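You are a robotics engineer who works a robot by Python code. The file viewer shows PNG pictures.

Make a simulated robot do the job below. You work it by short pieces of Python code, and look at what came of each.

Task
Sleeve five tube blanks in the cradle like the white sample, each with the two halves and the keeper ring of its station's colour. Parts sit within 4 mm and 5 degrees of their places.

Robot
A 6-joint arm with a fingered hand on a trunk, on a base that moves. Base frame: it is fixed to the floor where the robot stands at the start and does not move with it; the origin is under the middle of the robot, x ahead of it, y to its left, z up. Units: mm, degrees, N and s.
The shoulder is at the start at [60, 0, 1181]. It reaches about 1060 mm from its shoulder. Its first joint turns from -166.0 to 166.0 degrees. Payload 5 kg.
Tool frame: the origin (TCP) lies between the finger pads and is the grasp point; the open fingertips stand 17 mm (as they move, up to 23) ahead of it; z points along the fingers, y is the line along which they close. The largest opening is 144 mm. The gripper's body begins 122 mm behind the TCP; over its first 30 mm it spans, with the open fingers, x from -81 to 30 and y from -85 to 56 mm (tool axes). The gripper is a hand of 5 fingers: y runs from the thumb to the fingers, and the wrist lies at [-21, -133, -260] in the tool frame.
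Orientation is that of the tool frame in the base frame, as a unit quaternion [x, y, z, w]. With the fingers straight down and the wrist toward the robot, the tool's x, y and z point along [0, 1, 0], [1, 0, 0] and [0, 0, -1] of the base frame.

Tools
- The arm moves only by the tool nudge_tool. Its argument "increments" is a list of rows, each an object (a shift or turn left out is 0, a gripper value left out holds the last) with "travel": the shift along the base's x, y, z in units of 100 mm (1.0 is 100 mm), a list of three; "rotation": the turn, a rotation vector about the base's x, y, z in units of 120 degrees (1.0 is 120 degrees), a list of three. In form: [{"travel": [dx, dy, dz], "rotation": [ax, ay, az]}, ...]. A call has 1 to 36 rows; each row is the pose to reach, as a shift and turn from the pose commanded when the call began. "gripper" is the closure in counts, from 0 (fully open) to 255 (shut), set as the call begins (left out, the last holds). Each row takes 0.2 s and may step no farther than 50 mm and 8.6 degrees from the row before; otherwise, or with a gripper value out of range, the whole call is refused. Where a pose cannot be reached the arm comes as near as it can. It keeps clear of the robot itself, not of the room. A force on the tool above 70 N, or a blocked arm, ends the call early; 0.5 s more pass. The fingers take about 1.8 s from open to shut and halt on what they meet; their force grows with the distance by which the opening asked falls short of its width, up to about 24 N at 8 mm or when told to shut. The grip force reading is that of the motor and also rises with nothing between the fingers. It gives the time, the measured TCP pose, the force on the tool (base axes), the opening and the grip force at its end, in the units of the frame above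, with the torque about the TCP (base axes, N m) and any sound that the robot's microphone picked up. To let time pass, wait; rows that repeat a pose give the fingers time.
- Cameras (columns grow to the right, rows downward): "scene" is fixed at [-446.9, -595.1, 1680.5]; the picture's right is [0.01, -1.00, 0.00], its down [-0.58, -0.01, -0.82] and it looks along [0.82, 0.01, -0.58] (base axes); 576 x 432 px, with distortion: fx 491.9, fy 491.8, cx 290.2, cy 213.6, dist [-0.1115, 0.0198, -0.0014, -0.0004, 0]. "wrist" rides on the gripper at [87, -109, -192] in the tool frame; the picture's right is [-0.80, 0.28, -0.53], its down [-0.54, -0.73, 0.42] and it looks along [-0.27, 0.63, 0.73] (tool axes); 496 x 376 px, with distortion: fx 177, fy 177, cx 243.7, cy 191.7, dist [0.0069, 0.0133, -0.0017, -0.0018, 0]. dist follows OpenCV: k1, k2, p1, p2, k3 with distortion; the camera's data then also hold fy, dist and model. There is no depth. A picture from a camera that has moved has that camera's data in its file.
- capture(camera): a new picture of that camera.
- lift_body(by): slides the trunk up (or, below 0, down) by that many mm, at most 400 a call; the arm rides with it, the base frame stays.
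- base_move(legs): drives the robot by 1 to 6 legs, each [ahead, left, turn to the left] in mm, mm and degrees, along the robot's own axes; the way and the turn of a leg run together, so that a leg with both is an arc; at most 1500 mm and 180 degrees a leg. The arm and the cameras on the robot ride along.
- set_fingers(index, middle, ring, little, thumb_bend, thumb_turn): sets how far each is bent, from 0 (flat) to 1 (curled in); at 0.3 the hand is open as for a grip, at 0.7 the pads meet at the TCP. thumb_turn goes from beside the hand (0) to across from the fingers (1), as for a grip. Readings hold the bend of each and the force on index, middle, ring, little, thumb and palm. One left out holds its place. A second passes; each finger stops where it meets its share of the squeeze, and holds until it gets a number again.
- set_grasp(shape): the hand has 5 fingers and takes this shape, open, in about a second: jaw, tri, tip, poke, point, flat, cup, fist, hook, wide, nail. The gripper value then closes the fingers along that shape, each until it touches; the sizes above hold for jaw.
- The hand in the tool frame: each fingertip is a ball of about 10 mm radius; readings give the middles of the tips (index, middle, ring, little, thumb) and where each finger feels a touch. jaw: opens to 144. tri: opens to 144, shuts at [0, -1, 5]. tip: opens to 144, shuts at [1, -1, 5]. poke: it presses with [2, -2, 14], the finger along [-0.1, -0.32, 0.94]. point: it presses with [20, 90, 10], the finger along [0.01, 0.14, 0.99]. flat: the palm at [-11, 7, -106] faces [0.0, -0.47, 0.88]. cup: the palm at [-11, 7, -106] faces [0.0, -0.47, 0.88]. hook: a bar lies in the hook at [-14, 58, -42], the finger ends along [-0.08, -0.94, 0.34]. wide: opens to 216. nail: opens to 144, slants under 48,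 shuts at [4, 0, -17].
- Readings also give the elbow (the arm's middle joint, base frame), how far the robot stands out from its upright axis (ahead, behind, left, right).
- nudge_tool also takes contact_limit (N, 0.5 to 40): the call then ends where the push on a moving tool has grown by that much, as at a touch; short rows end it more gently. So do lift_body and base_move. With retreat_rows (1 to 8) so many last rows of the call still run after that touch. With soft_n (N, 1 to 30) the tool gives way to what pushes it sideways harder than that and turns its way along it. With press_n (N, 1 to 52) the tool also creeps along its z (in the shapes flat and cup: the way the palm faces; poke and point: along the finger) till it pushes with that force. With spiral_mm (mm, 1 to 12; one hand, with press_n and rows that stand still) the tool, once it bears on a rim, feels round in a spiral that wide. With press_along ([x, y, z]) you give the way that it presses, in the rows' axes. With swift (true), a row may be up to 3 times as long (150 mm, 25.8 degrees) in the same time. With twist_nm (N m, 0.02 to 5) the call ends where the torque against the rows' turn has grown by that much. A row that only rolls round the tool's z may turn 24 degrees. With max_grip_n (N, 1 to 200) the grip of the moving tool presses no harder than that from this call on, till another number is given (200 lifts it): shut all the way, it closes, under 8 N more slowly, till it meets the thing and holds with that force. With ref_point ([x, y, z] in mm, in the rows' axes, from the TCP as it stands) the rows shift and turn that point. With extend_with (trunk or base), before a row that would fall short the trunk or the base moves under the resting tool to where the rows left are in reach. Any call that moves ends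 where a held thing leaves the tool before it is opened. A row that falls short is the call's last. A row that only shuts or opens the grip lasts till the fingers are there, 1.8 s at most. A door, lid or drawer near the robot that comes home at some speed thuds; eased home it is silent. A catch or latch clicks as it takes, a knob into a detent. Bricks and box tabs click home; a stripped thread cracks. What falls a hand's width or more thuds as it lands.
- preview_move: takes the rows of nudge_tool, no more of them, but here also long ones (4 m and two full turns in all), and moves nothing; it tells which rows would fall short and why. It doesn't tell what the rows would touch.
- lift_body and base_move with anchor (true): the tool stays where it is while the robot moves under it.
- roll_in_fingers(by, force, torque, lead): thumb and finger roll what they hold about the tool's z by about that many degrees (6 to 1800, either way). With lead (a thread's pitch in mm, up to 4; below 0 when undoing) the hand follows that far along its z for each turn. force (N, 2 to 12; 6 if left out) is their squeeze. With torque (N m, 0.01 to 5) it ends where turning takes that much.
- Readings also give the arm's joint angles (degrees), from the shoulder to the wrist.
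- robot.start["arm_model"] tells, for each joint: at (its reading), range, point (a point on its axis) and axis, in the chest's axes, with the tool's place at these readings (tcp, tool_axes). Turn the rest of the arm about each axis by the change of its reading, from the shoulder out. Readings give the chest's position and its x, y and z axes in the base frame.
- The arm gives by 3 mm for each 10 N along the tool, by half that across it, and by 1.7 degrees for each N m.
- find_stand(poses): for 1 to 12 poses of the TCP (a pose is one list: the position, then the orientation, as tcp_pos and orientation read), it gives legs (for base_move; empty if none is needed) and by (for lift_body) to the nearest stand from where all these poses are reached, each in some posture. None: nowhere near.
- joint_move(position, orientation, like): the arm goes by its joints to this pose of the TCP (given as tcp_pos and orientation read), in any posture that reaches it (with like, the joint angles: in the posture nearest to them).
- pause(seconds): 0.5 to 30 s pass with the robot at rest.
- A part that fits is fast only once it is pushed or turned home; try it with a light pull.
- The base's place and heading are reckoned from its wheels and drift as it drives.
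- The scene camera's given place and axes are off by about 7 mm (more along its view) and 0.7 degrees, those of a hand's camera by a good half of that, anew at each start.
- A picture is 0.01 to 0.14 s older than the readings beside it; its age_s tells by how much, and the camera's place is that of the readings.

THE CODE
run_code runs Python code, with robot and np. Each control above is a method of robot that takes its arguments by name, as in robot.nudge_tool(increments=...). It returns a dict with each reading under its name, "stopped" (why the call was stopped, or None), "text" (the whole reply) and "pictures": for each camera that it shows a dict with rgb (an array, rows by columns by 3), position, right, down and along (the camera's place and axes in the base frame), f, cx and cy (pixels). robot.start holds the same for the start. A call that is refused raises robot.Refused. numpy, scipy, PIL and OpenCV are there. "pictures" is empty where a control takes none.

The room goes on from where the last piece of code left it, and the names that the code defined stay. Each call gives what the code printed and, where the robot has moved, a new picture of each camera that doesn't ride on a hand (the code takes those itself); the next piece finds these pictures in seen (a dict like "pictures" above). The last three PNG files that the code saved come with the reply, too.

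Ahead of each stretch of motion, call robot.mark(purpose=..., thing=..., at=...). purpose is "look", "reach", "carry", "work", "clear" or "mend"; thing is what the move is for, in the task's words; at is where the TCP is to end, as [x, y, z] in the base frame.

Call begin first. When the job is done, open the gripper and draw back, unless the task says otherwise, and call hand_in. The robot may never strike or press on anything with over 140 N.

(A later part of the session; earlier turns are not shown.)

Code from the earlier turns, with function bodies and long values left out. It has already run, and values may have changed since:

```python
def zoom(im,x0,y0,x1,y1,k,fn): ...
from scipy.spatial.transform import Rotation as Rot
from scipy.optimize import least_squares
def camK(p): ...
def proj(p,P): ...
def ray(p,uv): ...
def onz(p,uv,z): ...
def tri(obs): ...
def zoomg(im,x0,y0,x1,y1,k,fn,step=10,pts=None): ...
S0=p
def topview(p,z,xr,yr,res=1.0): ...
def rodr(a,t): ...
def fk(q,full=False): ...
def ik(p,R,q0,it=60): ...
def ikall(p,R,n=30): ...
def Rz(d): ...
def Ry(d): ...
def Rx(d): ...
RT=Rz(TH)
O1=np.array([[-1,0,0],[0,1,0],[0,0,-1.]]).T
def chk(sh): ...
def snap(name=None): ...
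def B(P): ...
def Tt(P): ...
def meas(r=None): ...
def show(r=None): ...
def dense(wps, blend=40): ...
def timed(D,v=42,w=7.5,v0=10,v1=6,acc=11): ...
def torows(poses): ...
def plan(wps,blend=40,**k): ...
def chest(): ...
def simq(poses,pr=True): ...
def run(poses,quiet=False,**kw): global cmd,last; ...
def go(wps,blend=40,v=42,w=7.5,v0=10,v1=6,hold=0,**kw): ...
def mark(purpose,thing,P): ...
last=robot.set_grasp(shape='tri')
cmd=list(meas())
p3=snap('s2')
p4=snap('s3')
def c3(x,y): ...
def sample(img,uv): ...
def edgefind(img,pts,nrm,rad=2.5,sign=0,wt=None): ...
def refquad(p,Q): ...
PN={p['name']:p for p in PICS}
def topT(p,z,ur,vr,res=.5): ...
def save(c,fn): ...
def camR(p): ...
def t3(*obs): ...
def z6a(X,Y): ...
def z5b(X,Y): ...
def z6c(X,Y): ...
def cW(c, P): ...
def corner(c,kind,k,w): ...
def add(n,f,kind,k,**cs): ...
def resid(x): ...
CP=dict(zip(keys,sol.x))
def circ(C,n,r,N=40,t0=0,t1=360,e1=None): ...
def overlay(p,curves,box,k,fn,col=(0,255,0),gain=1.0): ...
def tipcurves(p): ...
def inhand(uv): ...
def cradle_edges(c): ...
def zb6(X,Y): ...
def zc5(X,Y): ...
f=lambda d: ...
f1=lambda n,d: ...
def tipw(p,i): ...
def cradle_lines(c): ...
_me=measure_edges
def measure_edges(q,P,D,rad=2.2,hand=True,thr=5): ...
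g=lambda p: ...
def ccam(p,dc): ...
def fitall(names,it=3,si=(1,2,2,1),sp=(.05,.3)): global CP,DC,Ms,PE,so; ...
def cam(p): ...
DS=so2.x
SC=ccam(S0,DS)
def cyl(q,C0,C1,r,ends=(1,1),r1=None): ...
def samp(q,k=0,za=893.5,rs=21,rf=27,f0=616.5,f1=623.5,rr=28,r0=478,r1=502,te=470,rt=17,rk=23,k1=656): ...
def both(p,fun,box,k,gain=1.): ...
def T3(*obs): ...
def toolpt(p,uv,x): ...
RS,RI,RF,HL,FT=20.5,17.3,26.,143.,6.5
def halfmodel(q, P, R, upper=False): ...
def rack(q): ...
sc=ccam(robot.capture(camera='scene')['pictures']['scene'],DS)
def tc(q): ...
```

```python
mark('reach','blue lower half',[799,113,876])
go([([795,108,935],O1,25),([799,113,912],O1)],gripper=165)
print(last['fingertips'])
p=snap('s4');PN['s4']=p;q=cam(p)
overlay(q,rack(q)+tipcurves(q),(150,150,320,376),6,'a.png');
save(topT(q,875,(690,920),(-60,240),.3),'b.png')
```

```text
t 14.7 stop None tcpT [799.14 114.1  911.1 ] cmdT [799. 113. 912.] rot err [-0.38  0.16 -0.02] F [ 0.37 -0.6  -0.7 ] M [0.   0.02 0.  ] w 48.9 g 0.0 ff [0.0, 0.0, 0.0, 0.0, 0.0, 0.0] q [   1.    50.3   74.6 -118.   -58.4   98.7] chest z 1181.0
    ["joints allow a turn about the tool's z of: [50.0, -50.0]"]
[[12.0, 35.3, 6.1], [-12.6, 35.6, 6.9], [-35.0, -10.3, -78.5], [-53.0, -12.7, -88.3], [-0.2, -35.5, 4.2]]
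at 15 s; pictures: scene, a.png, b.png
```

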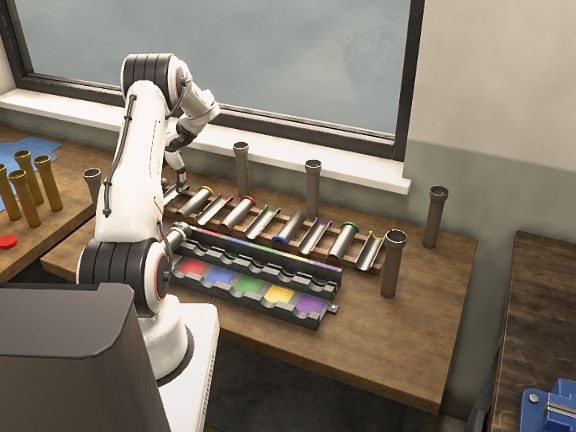

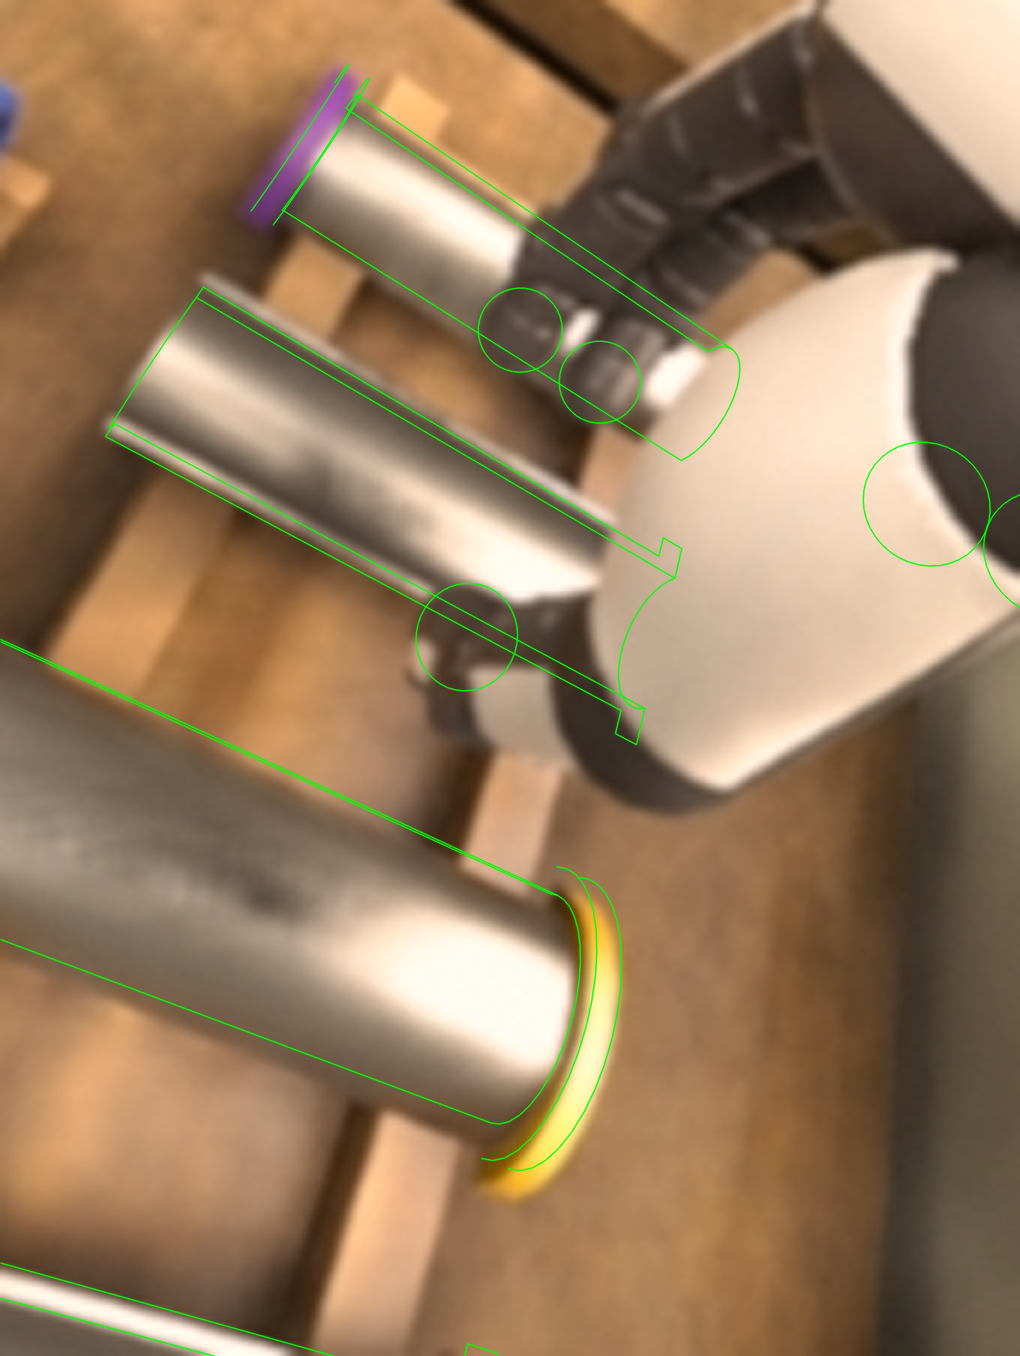

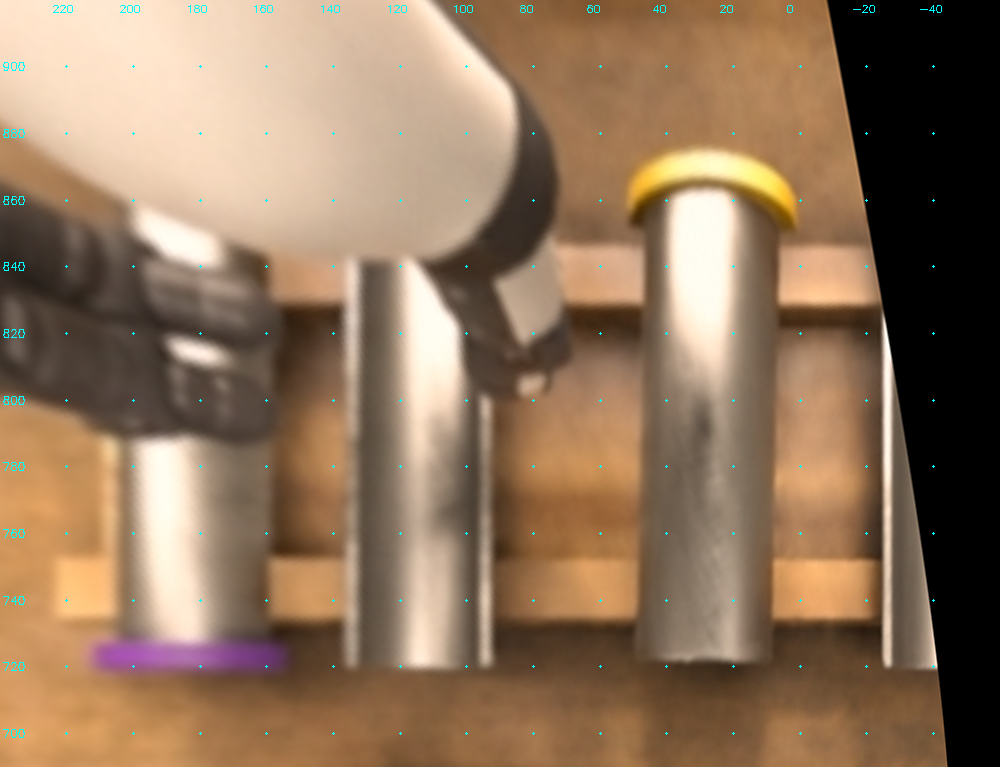

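```python
overlay(q,cradle_lines(CP),(0,0,496,376),3,'a.png');
```

```text
at 15 s; pictures: a.png
```

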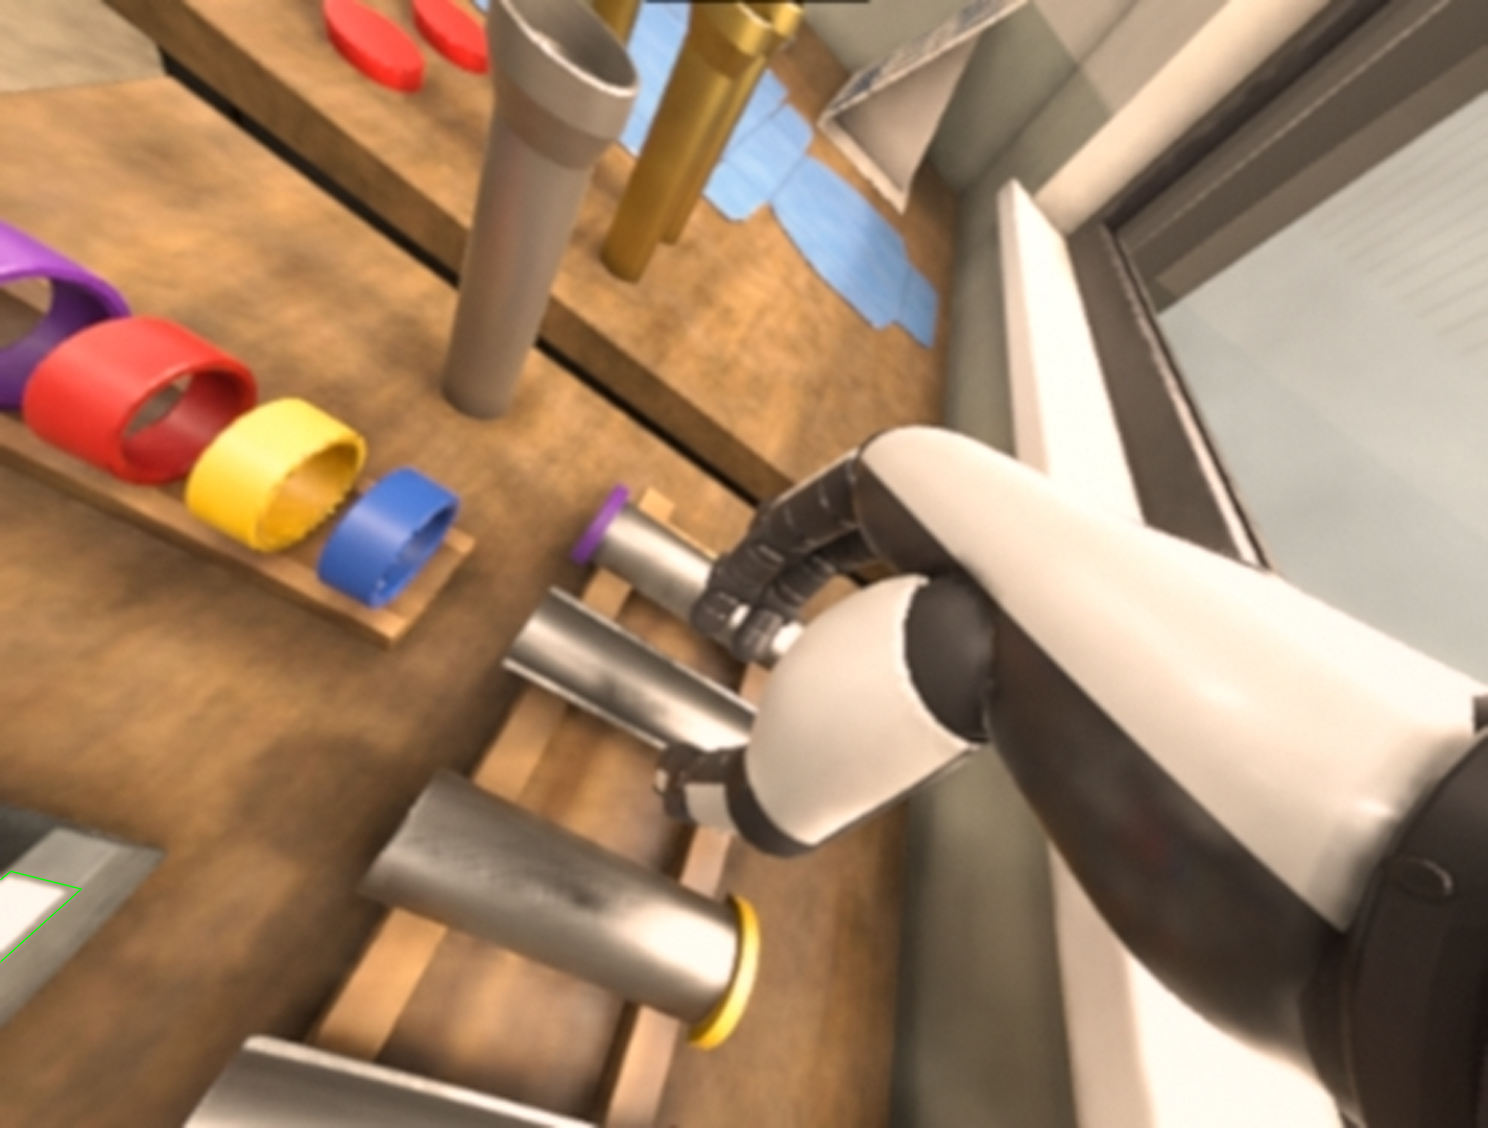

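```python
def ridge(q,P,D,rad=2.2):
    uv=proj(q,P);d=proj(q,P+D)-uv;d/=np.linalg.norm(d,axis=1)[:,None];n=np.c_[-d[:,1],d[:,0]]
    H,W=q['rgb'].shape[:2]
    ok=(uv[:,0]>5)&(uv[:,0]<W-6)&(uv[:,1]>5)&(uv[:,1]<H-6)&(((P-q['position'])@q['along'])>30);uv[~ok]=10
    ok&=~inhand(uv)
    ts=np.arange(-rad-2,rad+2.01,.25);I=sample(q['rgb'],uv[:,None,:]+ts[None,:,None]*n[:,None,:])[...,2]
    g=I[:,8:-8]*2-I[:,:-16]-I[:,16:];t=ts[8:-8];k=g.argmax(1);ok&=(k>0)&(k<len(t)-1);k=np.clip(k,1,len(t)-2);i=np.arange(len(k))
    a,b,c=g[i,k-1],g[i,k],g[i,k+1];off=t[k]+.125*(a-c)/(a-2*b+c-1e-9)
    return uv+off[:,None]*n,n,ok&(b>20)
LV=dict(blue=113.,red=-44.,green=-199.,purple=-355.,yellow=-511.)
def rimpts(v,z,rm=19.):
    us=np.linspace(728,850,14);return np.array([B([u,v+s*rm,z]) for s in(1,-1) for u in us])
def fitrims(names,x0):
    x=np.array(x0,float)
    for _ in range(3):
        O=[]
        for n in names:
            q=cam(PN[n])
            for i in range(5):
                P=rimpts(x[2+i],x[0],x[1]);e,nn,ok=ridge(q,P,np.tile(B([1,0,0]),(len(P),1)))
                if ok.sum()>2:O.append((q,i,e,nn,ok,n))
        rs=lambda y:np.concatenate([((proj(q,rimpts(y[2+i],y[0],y[1]))-e)*nn).sum(1)[ok]/.3 for q,i,e,nn,ok,n in O]+[(y-x0)/10])
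        so=least_squares(rs,x,loss='soft_l1');x=so.x
    for q,i,e,nn,ok,n in O:
        r=((proj(q,rimpts(x[2+i],x[0],x[1]))-e)*nn).sum(1);print(n,list(LV)[i],ok[:14].sum(),np.round(np.mean(r[:14][ok[:14]]),2) if ok[:14].any() else None,ok[14:].sum(),np.round(np.mean(r[14:][ok[14:]]),2) if ok[14:].any() else None)
    print(x);return x
x=fitrims(['s1','s2','s3','s4'],[879,19.3]+list(LV.values()))
```

```text
s1 purple 0 None 3 0.0
s1 yellow 14 -0.03 2 0.14
s2 green 0 None 4 -0.0
s3 blue 1 0.24 2 -0.05
s3 red 14 -0.04 14 0.02
s4 blue 11 0.08 8 -0.09
s4 red 8 0.11 0 None
[ 882.27   19.32  111.15  -44.29 -201.01 -357.27 -512.52]
at 15 s; pictures: none, as the robot has not moved
```

```python
HL=140.
LV=dict(blue=111.2,red=-44.5,green=-200.7,purple=-356.8,yellow=-512.5);LZ=882.3;LU=860.5
def err(): return Tt(meas()[0]-cmd[0])
def tipsT():
    p,R=meas();return np.array([Tt(p+R@np.array(t)) for t in last['fingertips']])[[0,1,4]]
def grip(g,n=1,**kw): return run([(cmd[0].copy(),cmd[1].copy())]*n,gripper=g,**kw)
e=err()
go([(np.array([794.5,111.2,883.8])-e,O1)],v=12,contact_limit=5)
if not last['stopped']:
    grip(255,max_grip_n=12)
print(tipsT(),last['fingertips'])
p=snap('g1');PN['g1']=p;q=cam(p)
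overlay(q,halfmodel(q,B([LU,LV['blue'],LZ]),RT)+tipcurves(q),(130,150,300,320),7,'a.png');
```

```text
t 16.6 stop stopped in row 3: the force on the tool changed by as much as was asked; the commanded pose now lies on the row's line, as far along as the tool got tcpT [796.06 113.43 891.6 ] cmdT [796.06 113.43 891.6 ] rot err [0. 0. 0.] F [-0.04 -0.67  0.7 ] M [ 0.06 -0.03 -0.01] w 48.7 g 0.0 ff [0.1, 1.2, 0.0, 0.0, 0.0, 0.0] q [   1.2   51.4   76.2 -116.2  -56.1   94.7] chest z 1180.9
    ['touch: [-, [-11.7, 60.9, 0.0], -, -, -]', "joints allow a turn about the tool's z of: [50.0, -50.0]", "stopped in row 3: the force on the tool changed by as much as was asked; the commanded pose now lies on the row's line, as far along as the tool got"]
[[784.07 148.76 885.64]
 [807.37 148.74 887.17]
 [796.25  77.95 887.25]] [[12.0, 35.3, 6.1], [-11.3, 35.3, 4.6], [-35.0, -10.3, -78.5], [-53.0, -12.7, -88.3], [-0.2, -35.5, 4.2]]
at 17 s; pictures: scene, a.png
```

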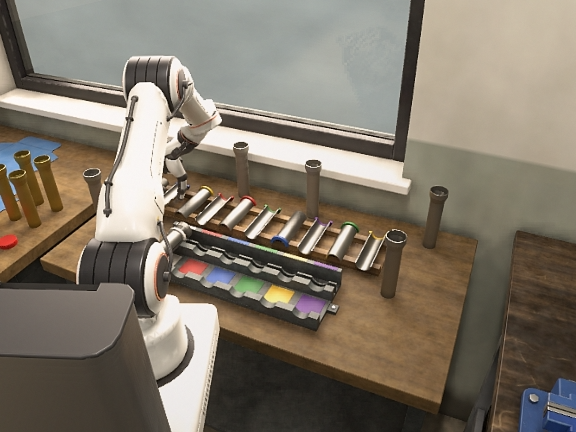

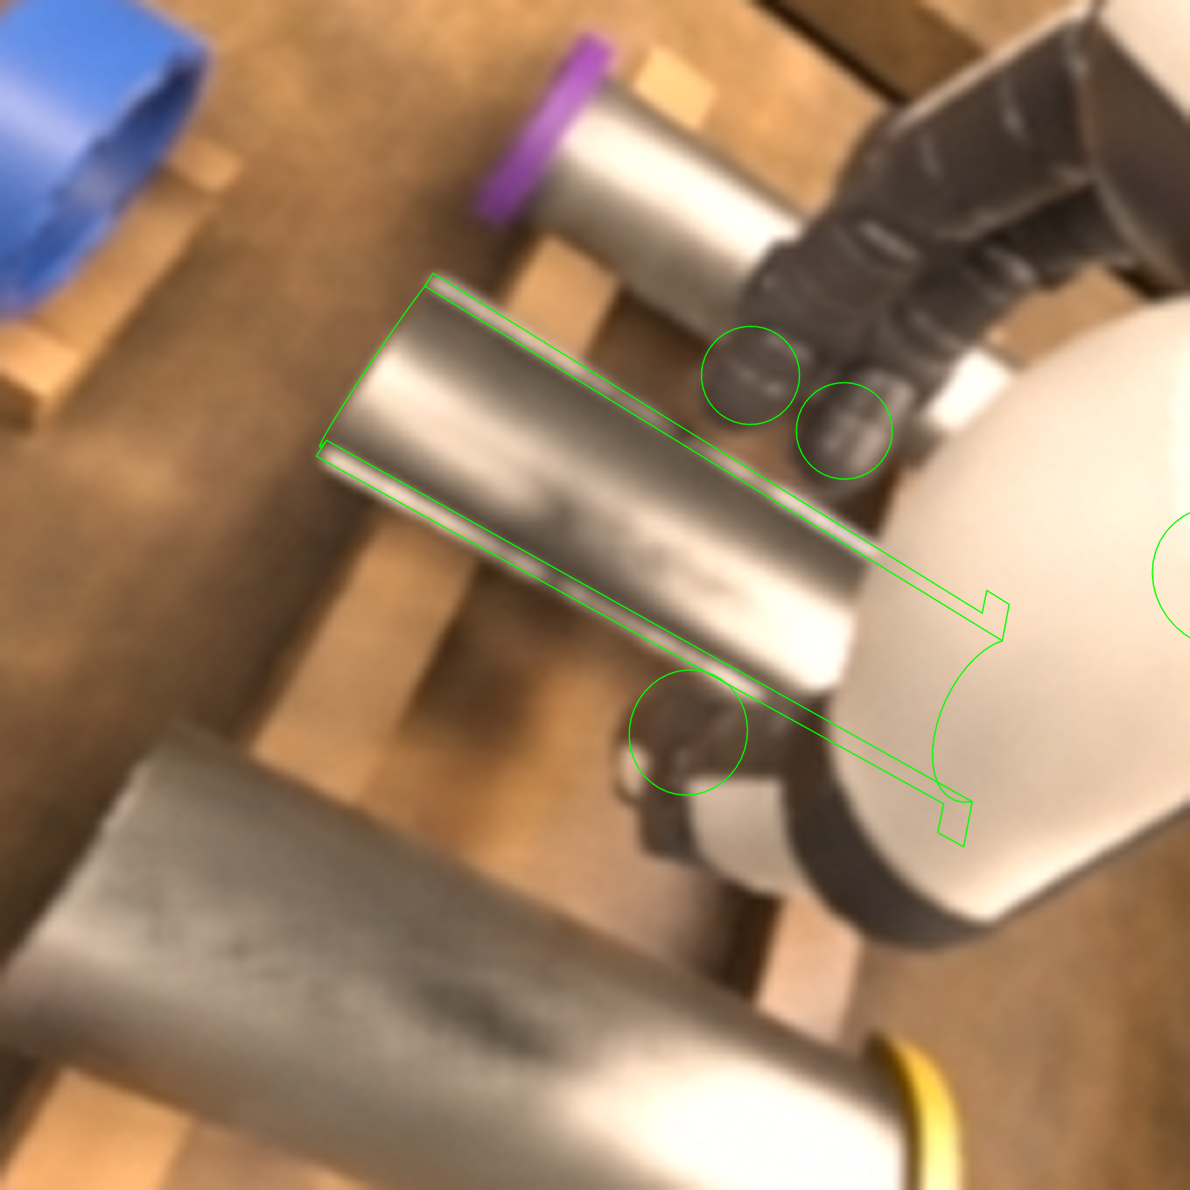

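```python
def sync():
    global cmd
    cmd=list(meas())
OL=Rx(8)@O1
def tcp_for(P,O,mid=(0,0,5.5)): return np.array(P,float)-O@np.array(mid)
sync()
go([(tcp_for([794.5,111.2,LZ-4.3],OL),OL)],v=10,w=3,gripper=172,contact_limit=5)
print(tipsT())
```

```text
t 17.6 stop None tcpT [794.22 109.59 881.4 ] cmdT [794.5  110.43 883.45] rot err [-0.35 -0.17 -0.08] F [0.29 0.34 0.4 ] M [ 0.04 -0.02 -0.04] w 45.7 g 0.0 ff [0.0, 0.1, 0.0, 0.0, 0.0, 0.0] q [   4.1   52.    79.8 -103.9  -57.8   82.6] chest z 1180.9
    ["joints allow a turn about the tool's z of: [60.0, -60.0]"]
[[782.67 143.34 880.35]
 [806.37 142.79 880.55]
 [794.41  75.55 872.69]]
at 18 s; pictures: scene
```

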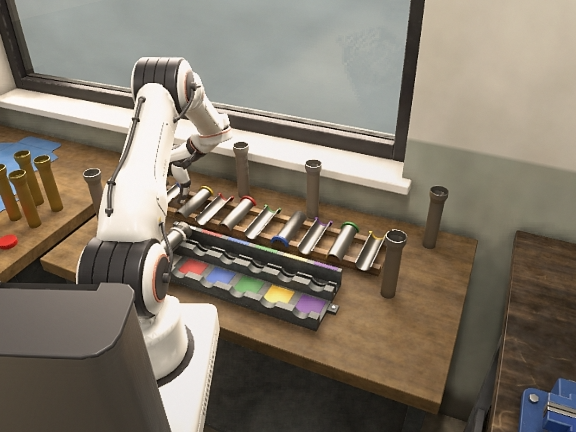

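```python
grip(255,max_grip_n=12)
print(tipsT(),last['fingertips'])
p=snap('g2');PN['g2']=p;q=cam(p)
overlay(q,halfmodel(q,B([LU,LV['blue'],LZ]),RT)+tipcurves(q),(130,150,300,320),7,'a.png');
```

```text
t 19.1 stop None tcpT [794.41 109.67 880.9 ] cmdT [794.5  110.43 883.45] rot err [-0.37 -0.06 -0.07] F [-0.16 -0.39 -1.  ] M [0.01 0.04 0.01] w 32.4 g 11.5 ff [3.6, 4.7, 0.0, 0.1, 8.5, 0.1] q [   4.1   52.    79.7 -104.   -57.8   82.7] chest z 1180.9
    ['mean force: [0.3, 0.43, -0.19]', 'touch: [[11.7, 19.1, -0.6], [-11.9, 18.4, 1.0], -, -, [-0.1, -18.1, -3.2]]', "joints allow a turn about the tool's z of: [60.0, -60.0]"]
[[782.24 134.9  879.42]
 [805.94 135.18 880.19]
 [793.29  84.28 874.57]] [[12.2, 24.8, 4.8], [-11.5, 25.2, 4.1], [-34.8, -9.9, -87.4], [-51.1, -11.0, -94.2], [1.1, -26.0, 2.9]]
at 19 s; pictures: scene, a.png
```

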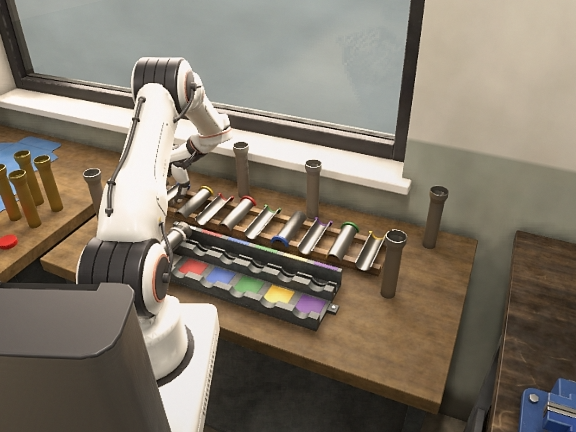

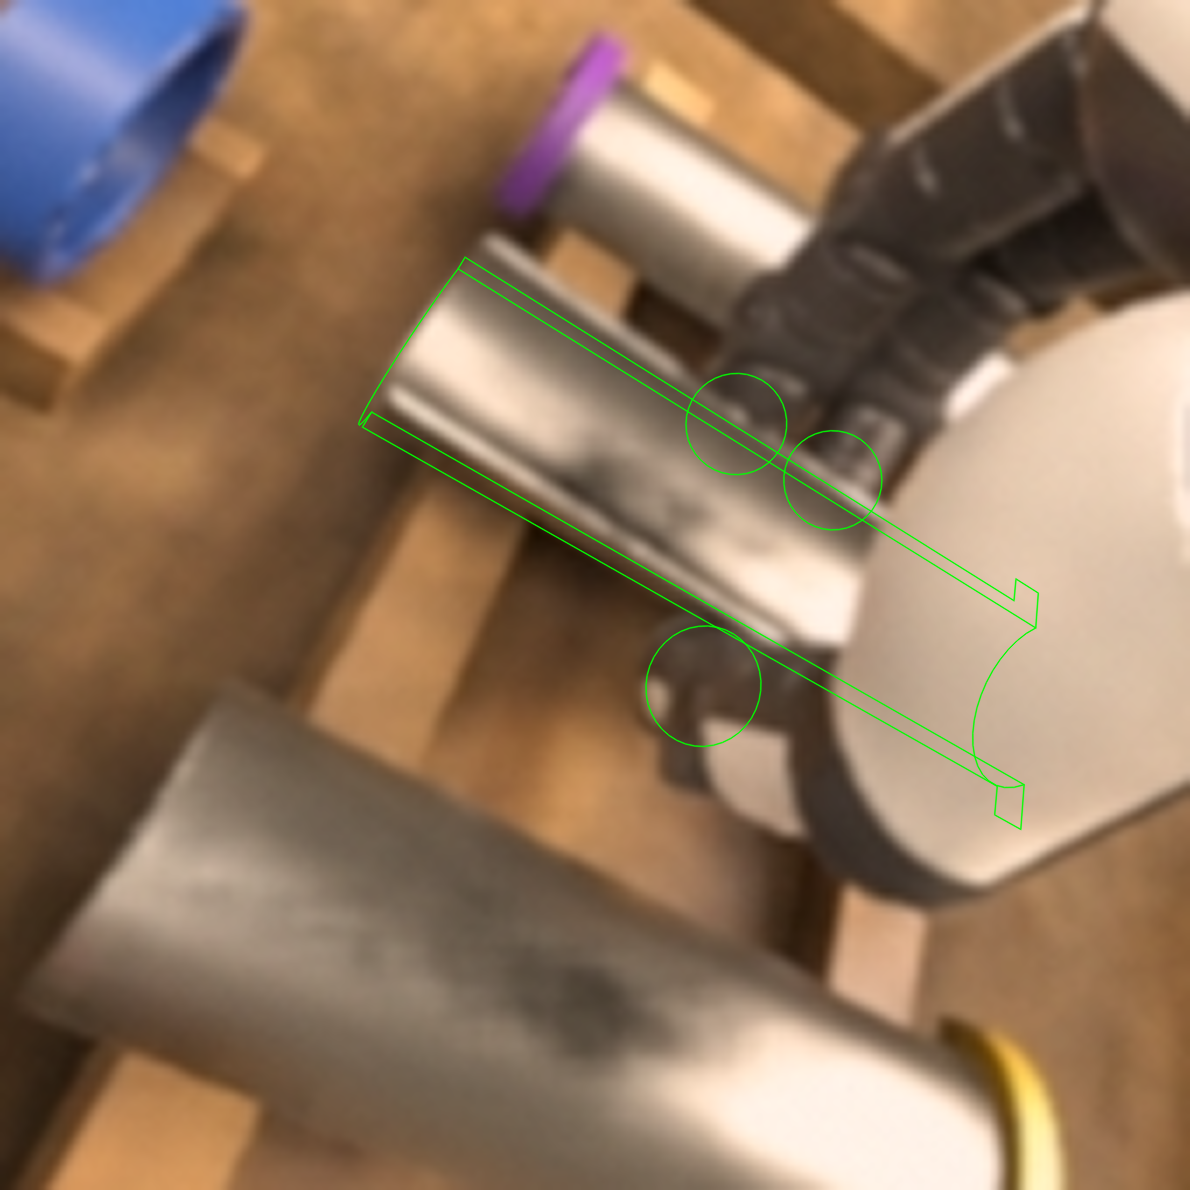

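```python
a=topT(cam(PN['g1']),882,(690,880),(-20,230),.35);b=topT(cam(PN['g2']),882,(690,880),(-20,230),.35)
save(np.concatenate([a,b],1),'a.png')
def fithalf_rims(q,x0,pri=(30,30,30,10,10,10)):
    # x: du,dv,dz of grip point + rotvec(table axes) about the grip point
    pass
sc=ccam(seen['scene'],DS)
save(np.concatenate([overlay(SC,[],(135,160,225,225),8,None,gain=1.3),overlay(sc,[],(135,160,225,225),8,None,gain=1.3)],1),'b.png')
```

```text
at 19 s; pictures: a.png, b.png
```

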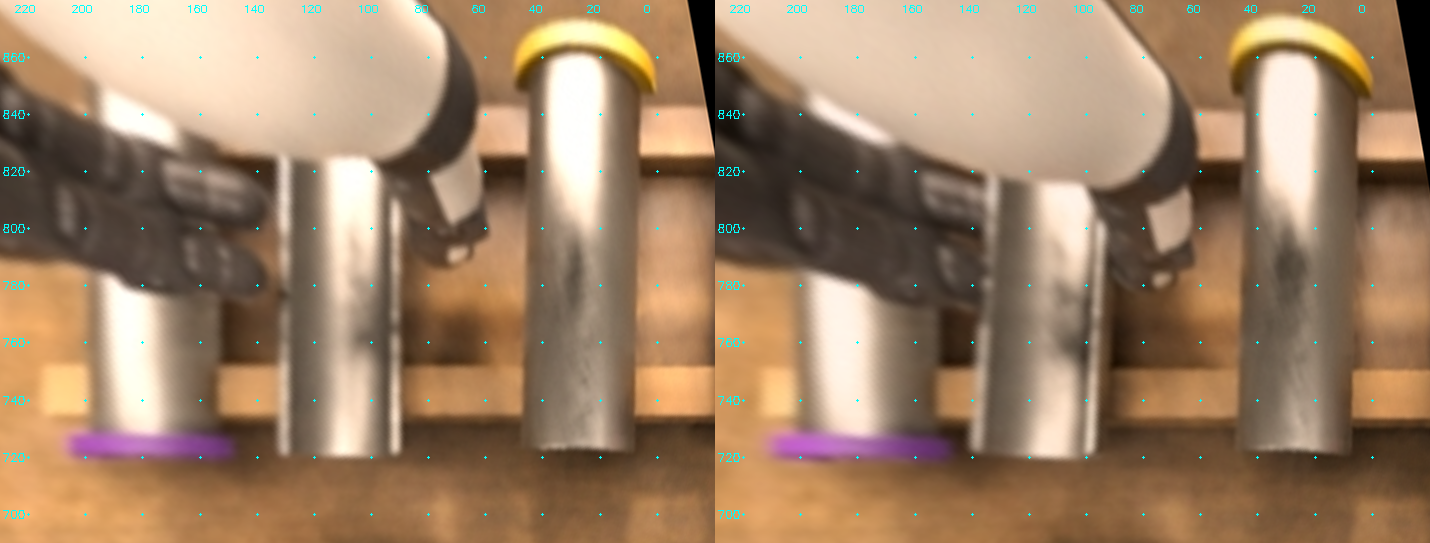

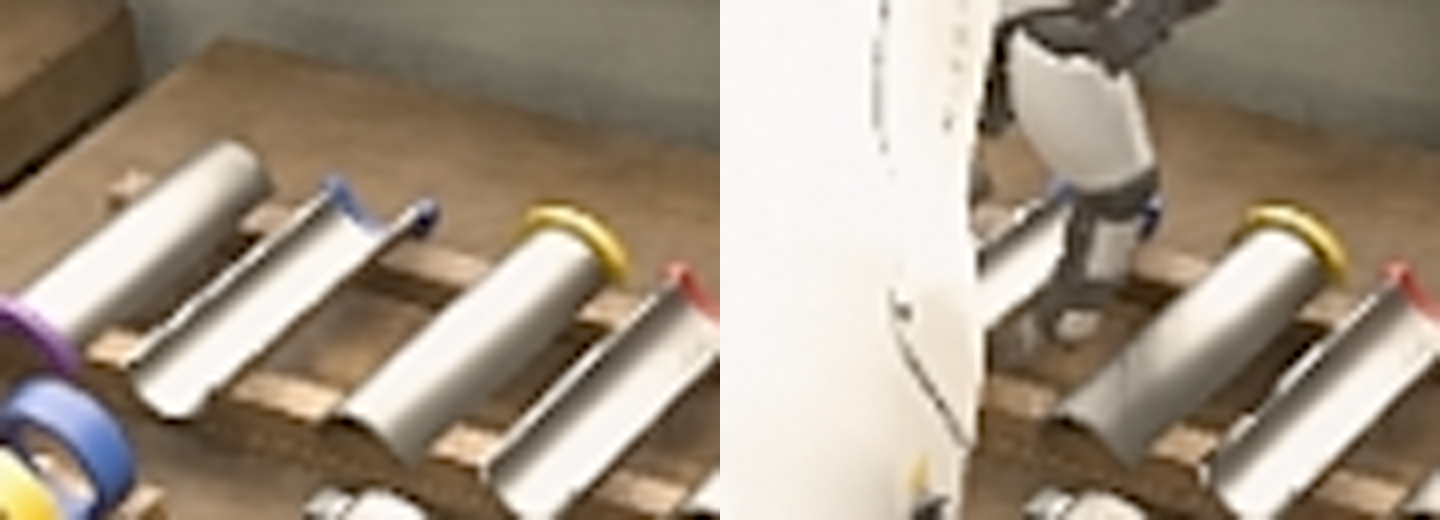

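```python
def stv(k): return CP['v0']-k*CP['pitch']
ZA=893.5
mark('carry','blue lower half',[557,stv(2),ZA])
go([([794.5,110.4,935],OL,30),([740,20,975],OL,80),([590,-170,965],OL,40),([557,stv(2),925],OL)],v0=5)
print(last['fingertips'])
p=snap('c1');PN['c1']=p;q=cam(p)
overlay(q,cradle_lines(CP),(0,100,330,376),4,'a.png');
```

```text
t 23.3 stop None tcpT [ 556.38 -196.45  924.7 ] cmdT [ 557.   -196.28  925.  ] rot err [-0.37 -0.06 -0.07] F [-0.8   0.09 -1.9 ] M [0.01 0.02 0.01] w 19.2 g 12.3 ff [3.7, 1.2, 0.0, 0.0, 5.0, 0.1] q [  38.2   17.6  133.8 -107.7  -67.3   51.7] chest z 1180.9
    ['touch: [[13.9, 23.1, -20.3], [-14.0, 14.8, -6.1], -, -, [-0.1, -13.9, -16.9]]', "joints allow a turn about the tool's z of: [30.0, -130.0]"]
[[11.6, 15.5, 3.4], [-12.6, 15.6, 3.3], [-35.2, -6.1, -93.0], [-52.9, -6.6, -101.4], [0.3, -14.8, 1.8]]
at 23 s; pictures: scene, a.png
```

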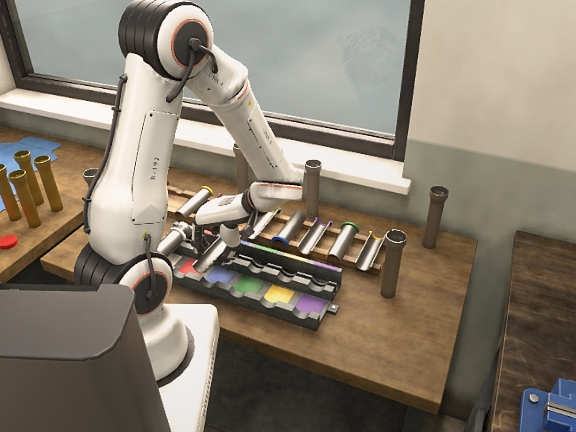

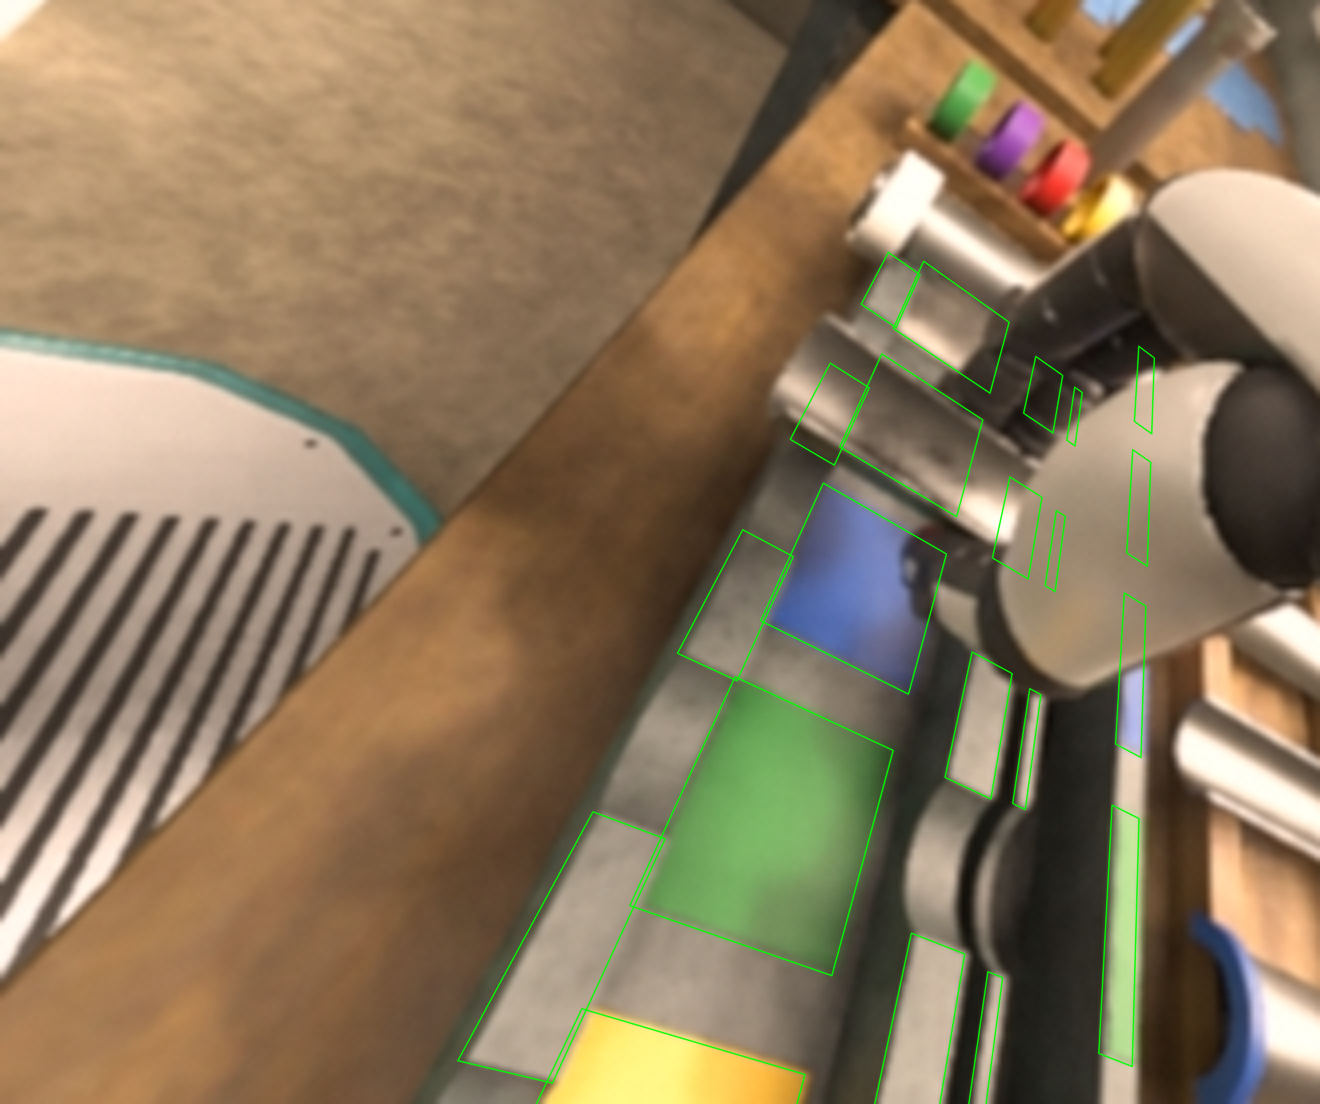

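```python
sc=ccam(seen['scene'],DS)
overlay(q,[],(180,160,290,270),10,'a.png',gain=1.2)
overlay(sc,[],(175,200,275,290),11,'b.png',gain=1.3);
```

```text
at 23 s; pictures: a.png, b.png
```

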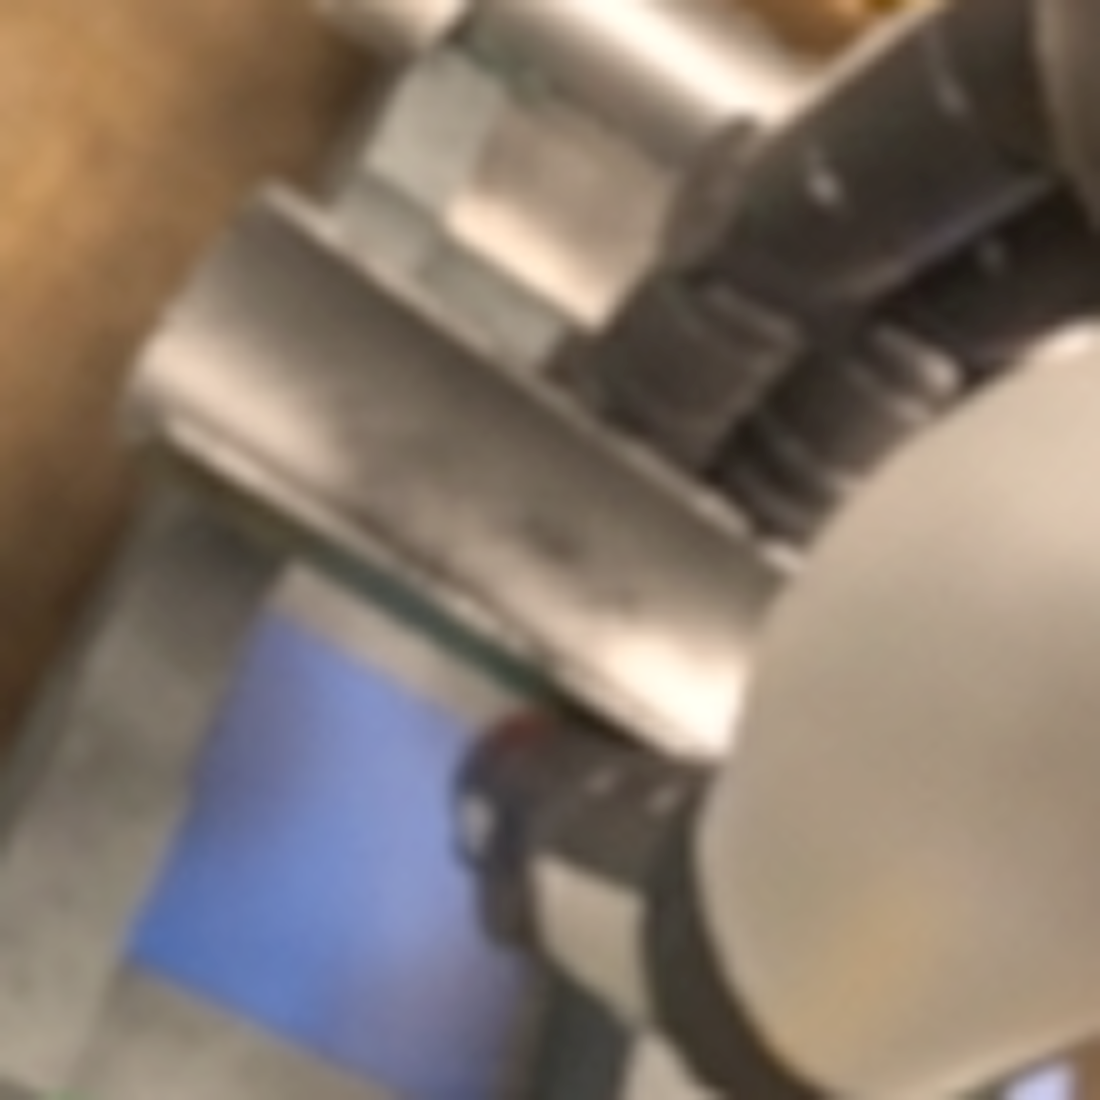

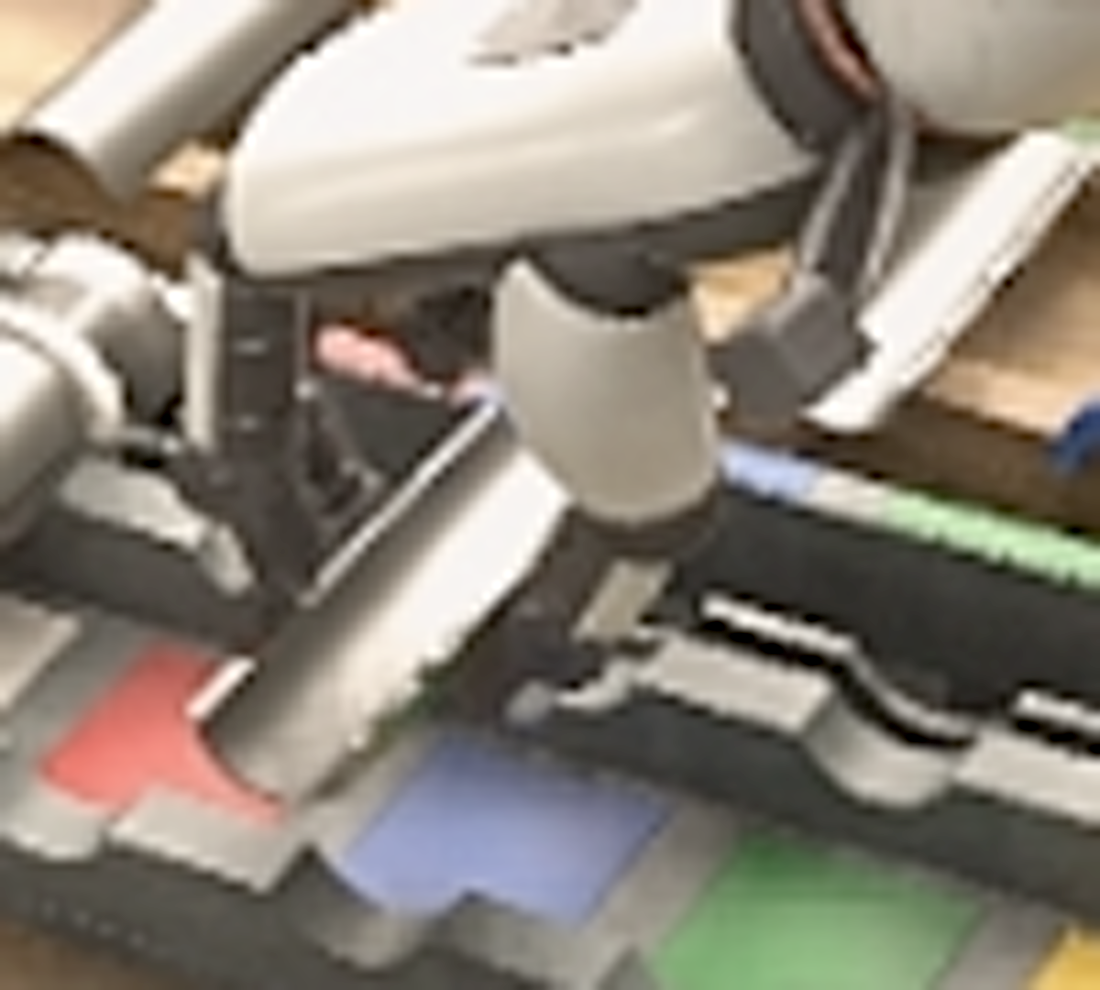

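```python
SP=[([857.3,LV['red']+22,LZ],(219.2,193.7)),([857.3,LV['red']-22,LZ],(231.9,196.7)),([857.3,LV['green']-22,LZ],zc5(199,345)),([857.3,LV['green']+22,LZ],zc5(129,328)),
([857.3,LV['yellow']+22,LZ],zc5(654,460)),([857.3,LV['purple']-22,LZ],zc5(457,410)),([857.3,LV['purple']+22,LZ],zc5(382,390)),([857.3,LV['blue']+22,LZ],zb6(881,320)),([857.3,LV['blue']-22,LZ],zb6(949,337)),([720.5,LV['red']+19,LZ],zb6(995,533))]
def fitscene():
    global DS,SC
    d=np.r_[DS[:6],0,0,0,0] if len(DS)==6 else DS
    for _ in range(3):
        P,D,kinds=cradle_edges(CP);Pw=cW(CP,P);Dw=cW(CP,P+D)-Pw
        e,nn,ok,g=_me(ccam(S0,d),Pw,Dw,1.2,False,8);ok&=(kinds!='B')&~((kinds=='P')&(P[:,0]<565))&(P[:,1]<-40)
        def rs(d):
            q=ccam(S0,d)
            return np.r_[((proj(q,Pw)-e)*nn).sum(1)[ok]/.6,np.ravel([(proj(q,B(X))[0]-uv)/.35 for X,uv in SP]),d[:3]/.6,d[3:6]/7,d[6:]/[.7,2,2,.7]]
        so=least_squares(rs,d,loss='soft_l1');d=so.x
    DS=d;SC=ccam(S0,d);print(d,so.fun[-30:-10]*.35,np.median(np.abs(so.fun[:-30]))*.6)
fitscene()
sc=ccam(seen['scene'],DS)
def hp(x,L):  # x: table-frame position of the axis point 66 from the flange's back, rotvec deg
    R=Rot.from_rotvec(np.radians(x[3:6])).as_matrix();return (np.atleast_2d(np.array(L,float))+[66,0,0])@R.T@RT.T+B(x[:3])
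def lineres(q,A,uv):
    a,b=proj(q,A);d=(b-a)/np.linalg.norm(b-a);return d[0]*(uv[1]-a[1])-d[1]*(uv[0]-a[0])
def rs(x):
    Lr=lambda s,a0,a1:hp(x,[[a0,s*19.2,0],[a1,s*19.2,0]])
    return np.r_[proj(q,hp(x,[-HL+.5,19.2,0]))[0]-(206.75,178.75),proj(q,hp(x,[-HL+.5,-19.2,0]))[0]-(196.05,202.55),lineres(q,Lr(1,-80,-40),(256.55,214.75)),lineres(q,Lr(-1,-80,-40),(248.55,234.75)),
      proj(sc,hp(x,[-HL+.5,19.2,0]))[0]-(192.3,264.5),lineres(sc,Lr(1,-40,0),(219.1,236.8)),lineres(sc,Lr(-1,-140,-100),(175+420/11-.45,200+678/11-.45))]
so=least_squares(rs,[557,-196,950,0,0,0]);X=so.x;print(X,so.fun)
def hm(q,x,upper=False): return halfmodel(q,hp(x,[0,0,0])[0],RT@Rot.from_rotvec(np.radians(x[3:6])).as_matrix(),upper)
overlay(q,hm(q,X),(180,160,290,270),10,'a.png',gain=1.2)
overlay(sc,hm(sc,X)+tc(sc),(175,200,275,290),11,'b.png',gain=1.3);print(tipsT())
```

```text
[ 0.24 -0.24  0.29  0.73 11.99 -2.55 -0.44 -0.45  0.36 -0.01] [ 0.02 -0.25  0.05 -0.06  0.12 -0.07  0.34 -0.12 -0.49 -0.49 -0.15 -0.25 -0.01  0.04  0.05 -0.16  0.44 -0.05 -0.43 -0.56] 0.11832231227555734
[ 561.79 -194.46  943.28   -4.2     6.01    3.29] [-0.37  0.31  0.18 -0.15  0.18 -0.41 -0.24 -0.41  0.19  0.26]
[[ 544.8  -180.62  923.37]
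 [ 569.   -180.56  923.51]
 [ 556.07 -210.88  920.95]]
at 23 s; pictures: a.png, b.png
```

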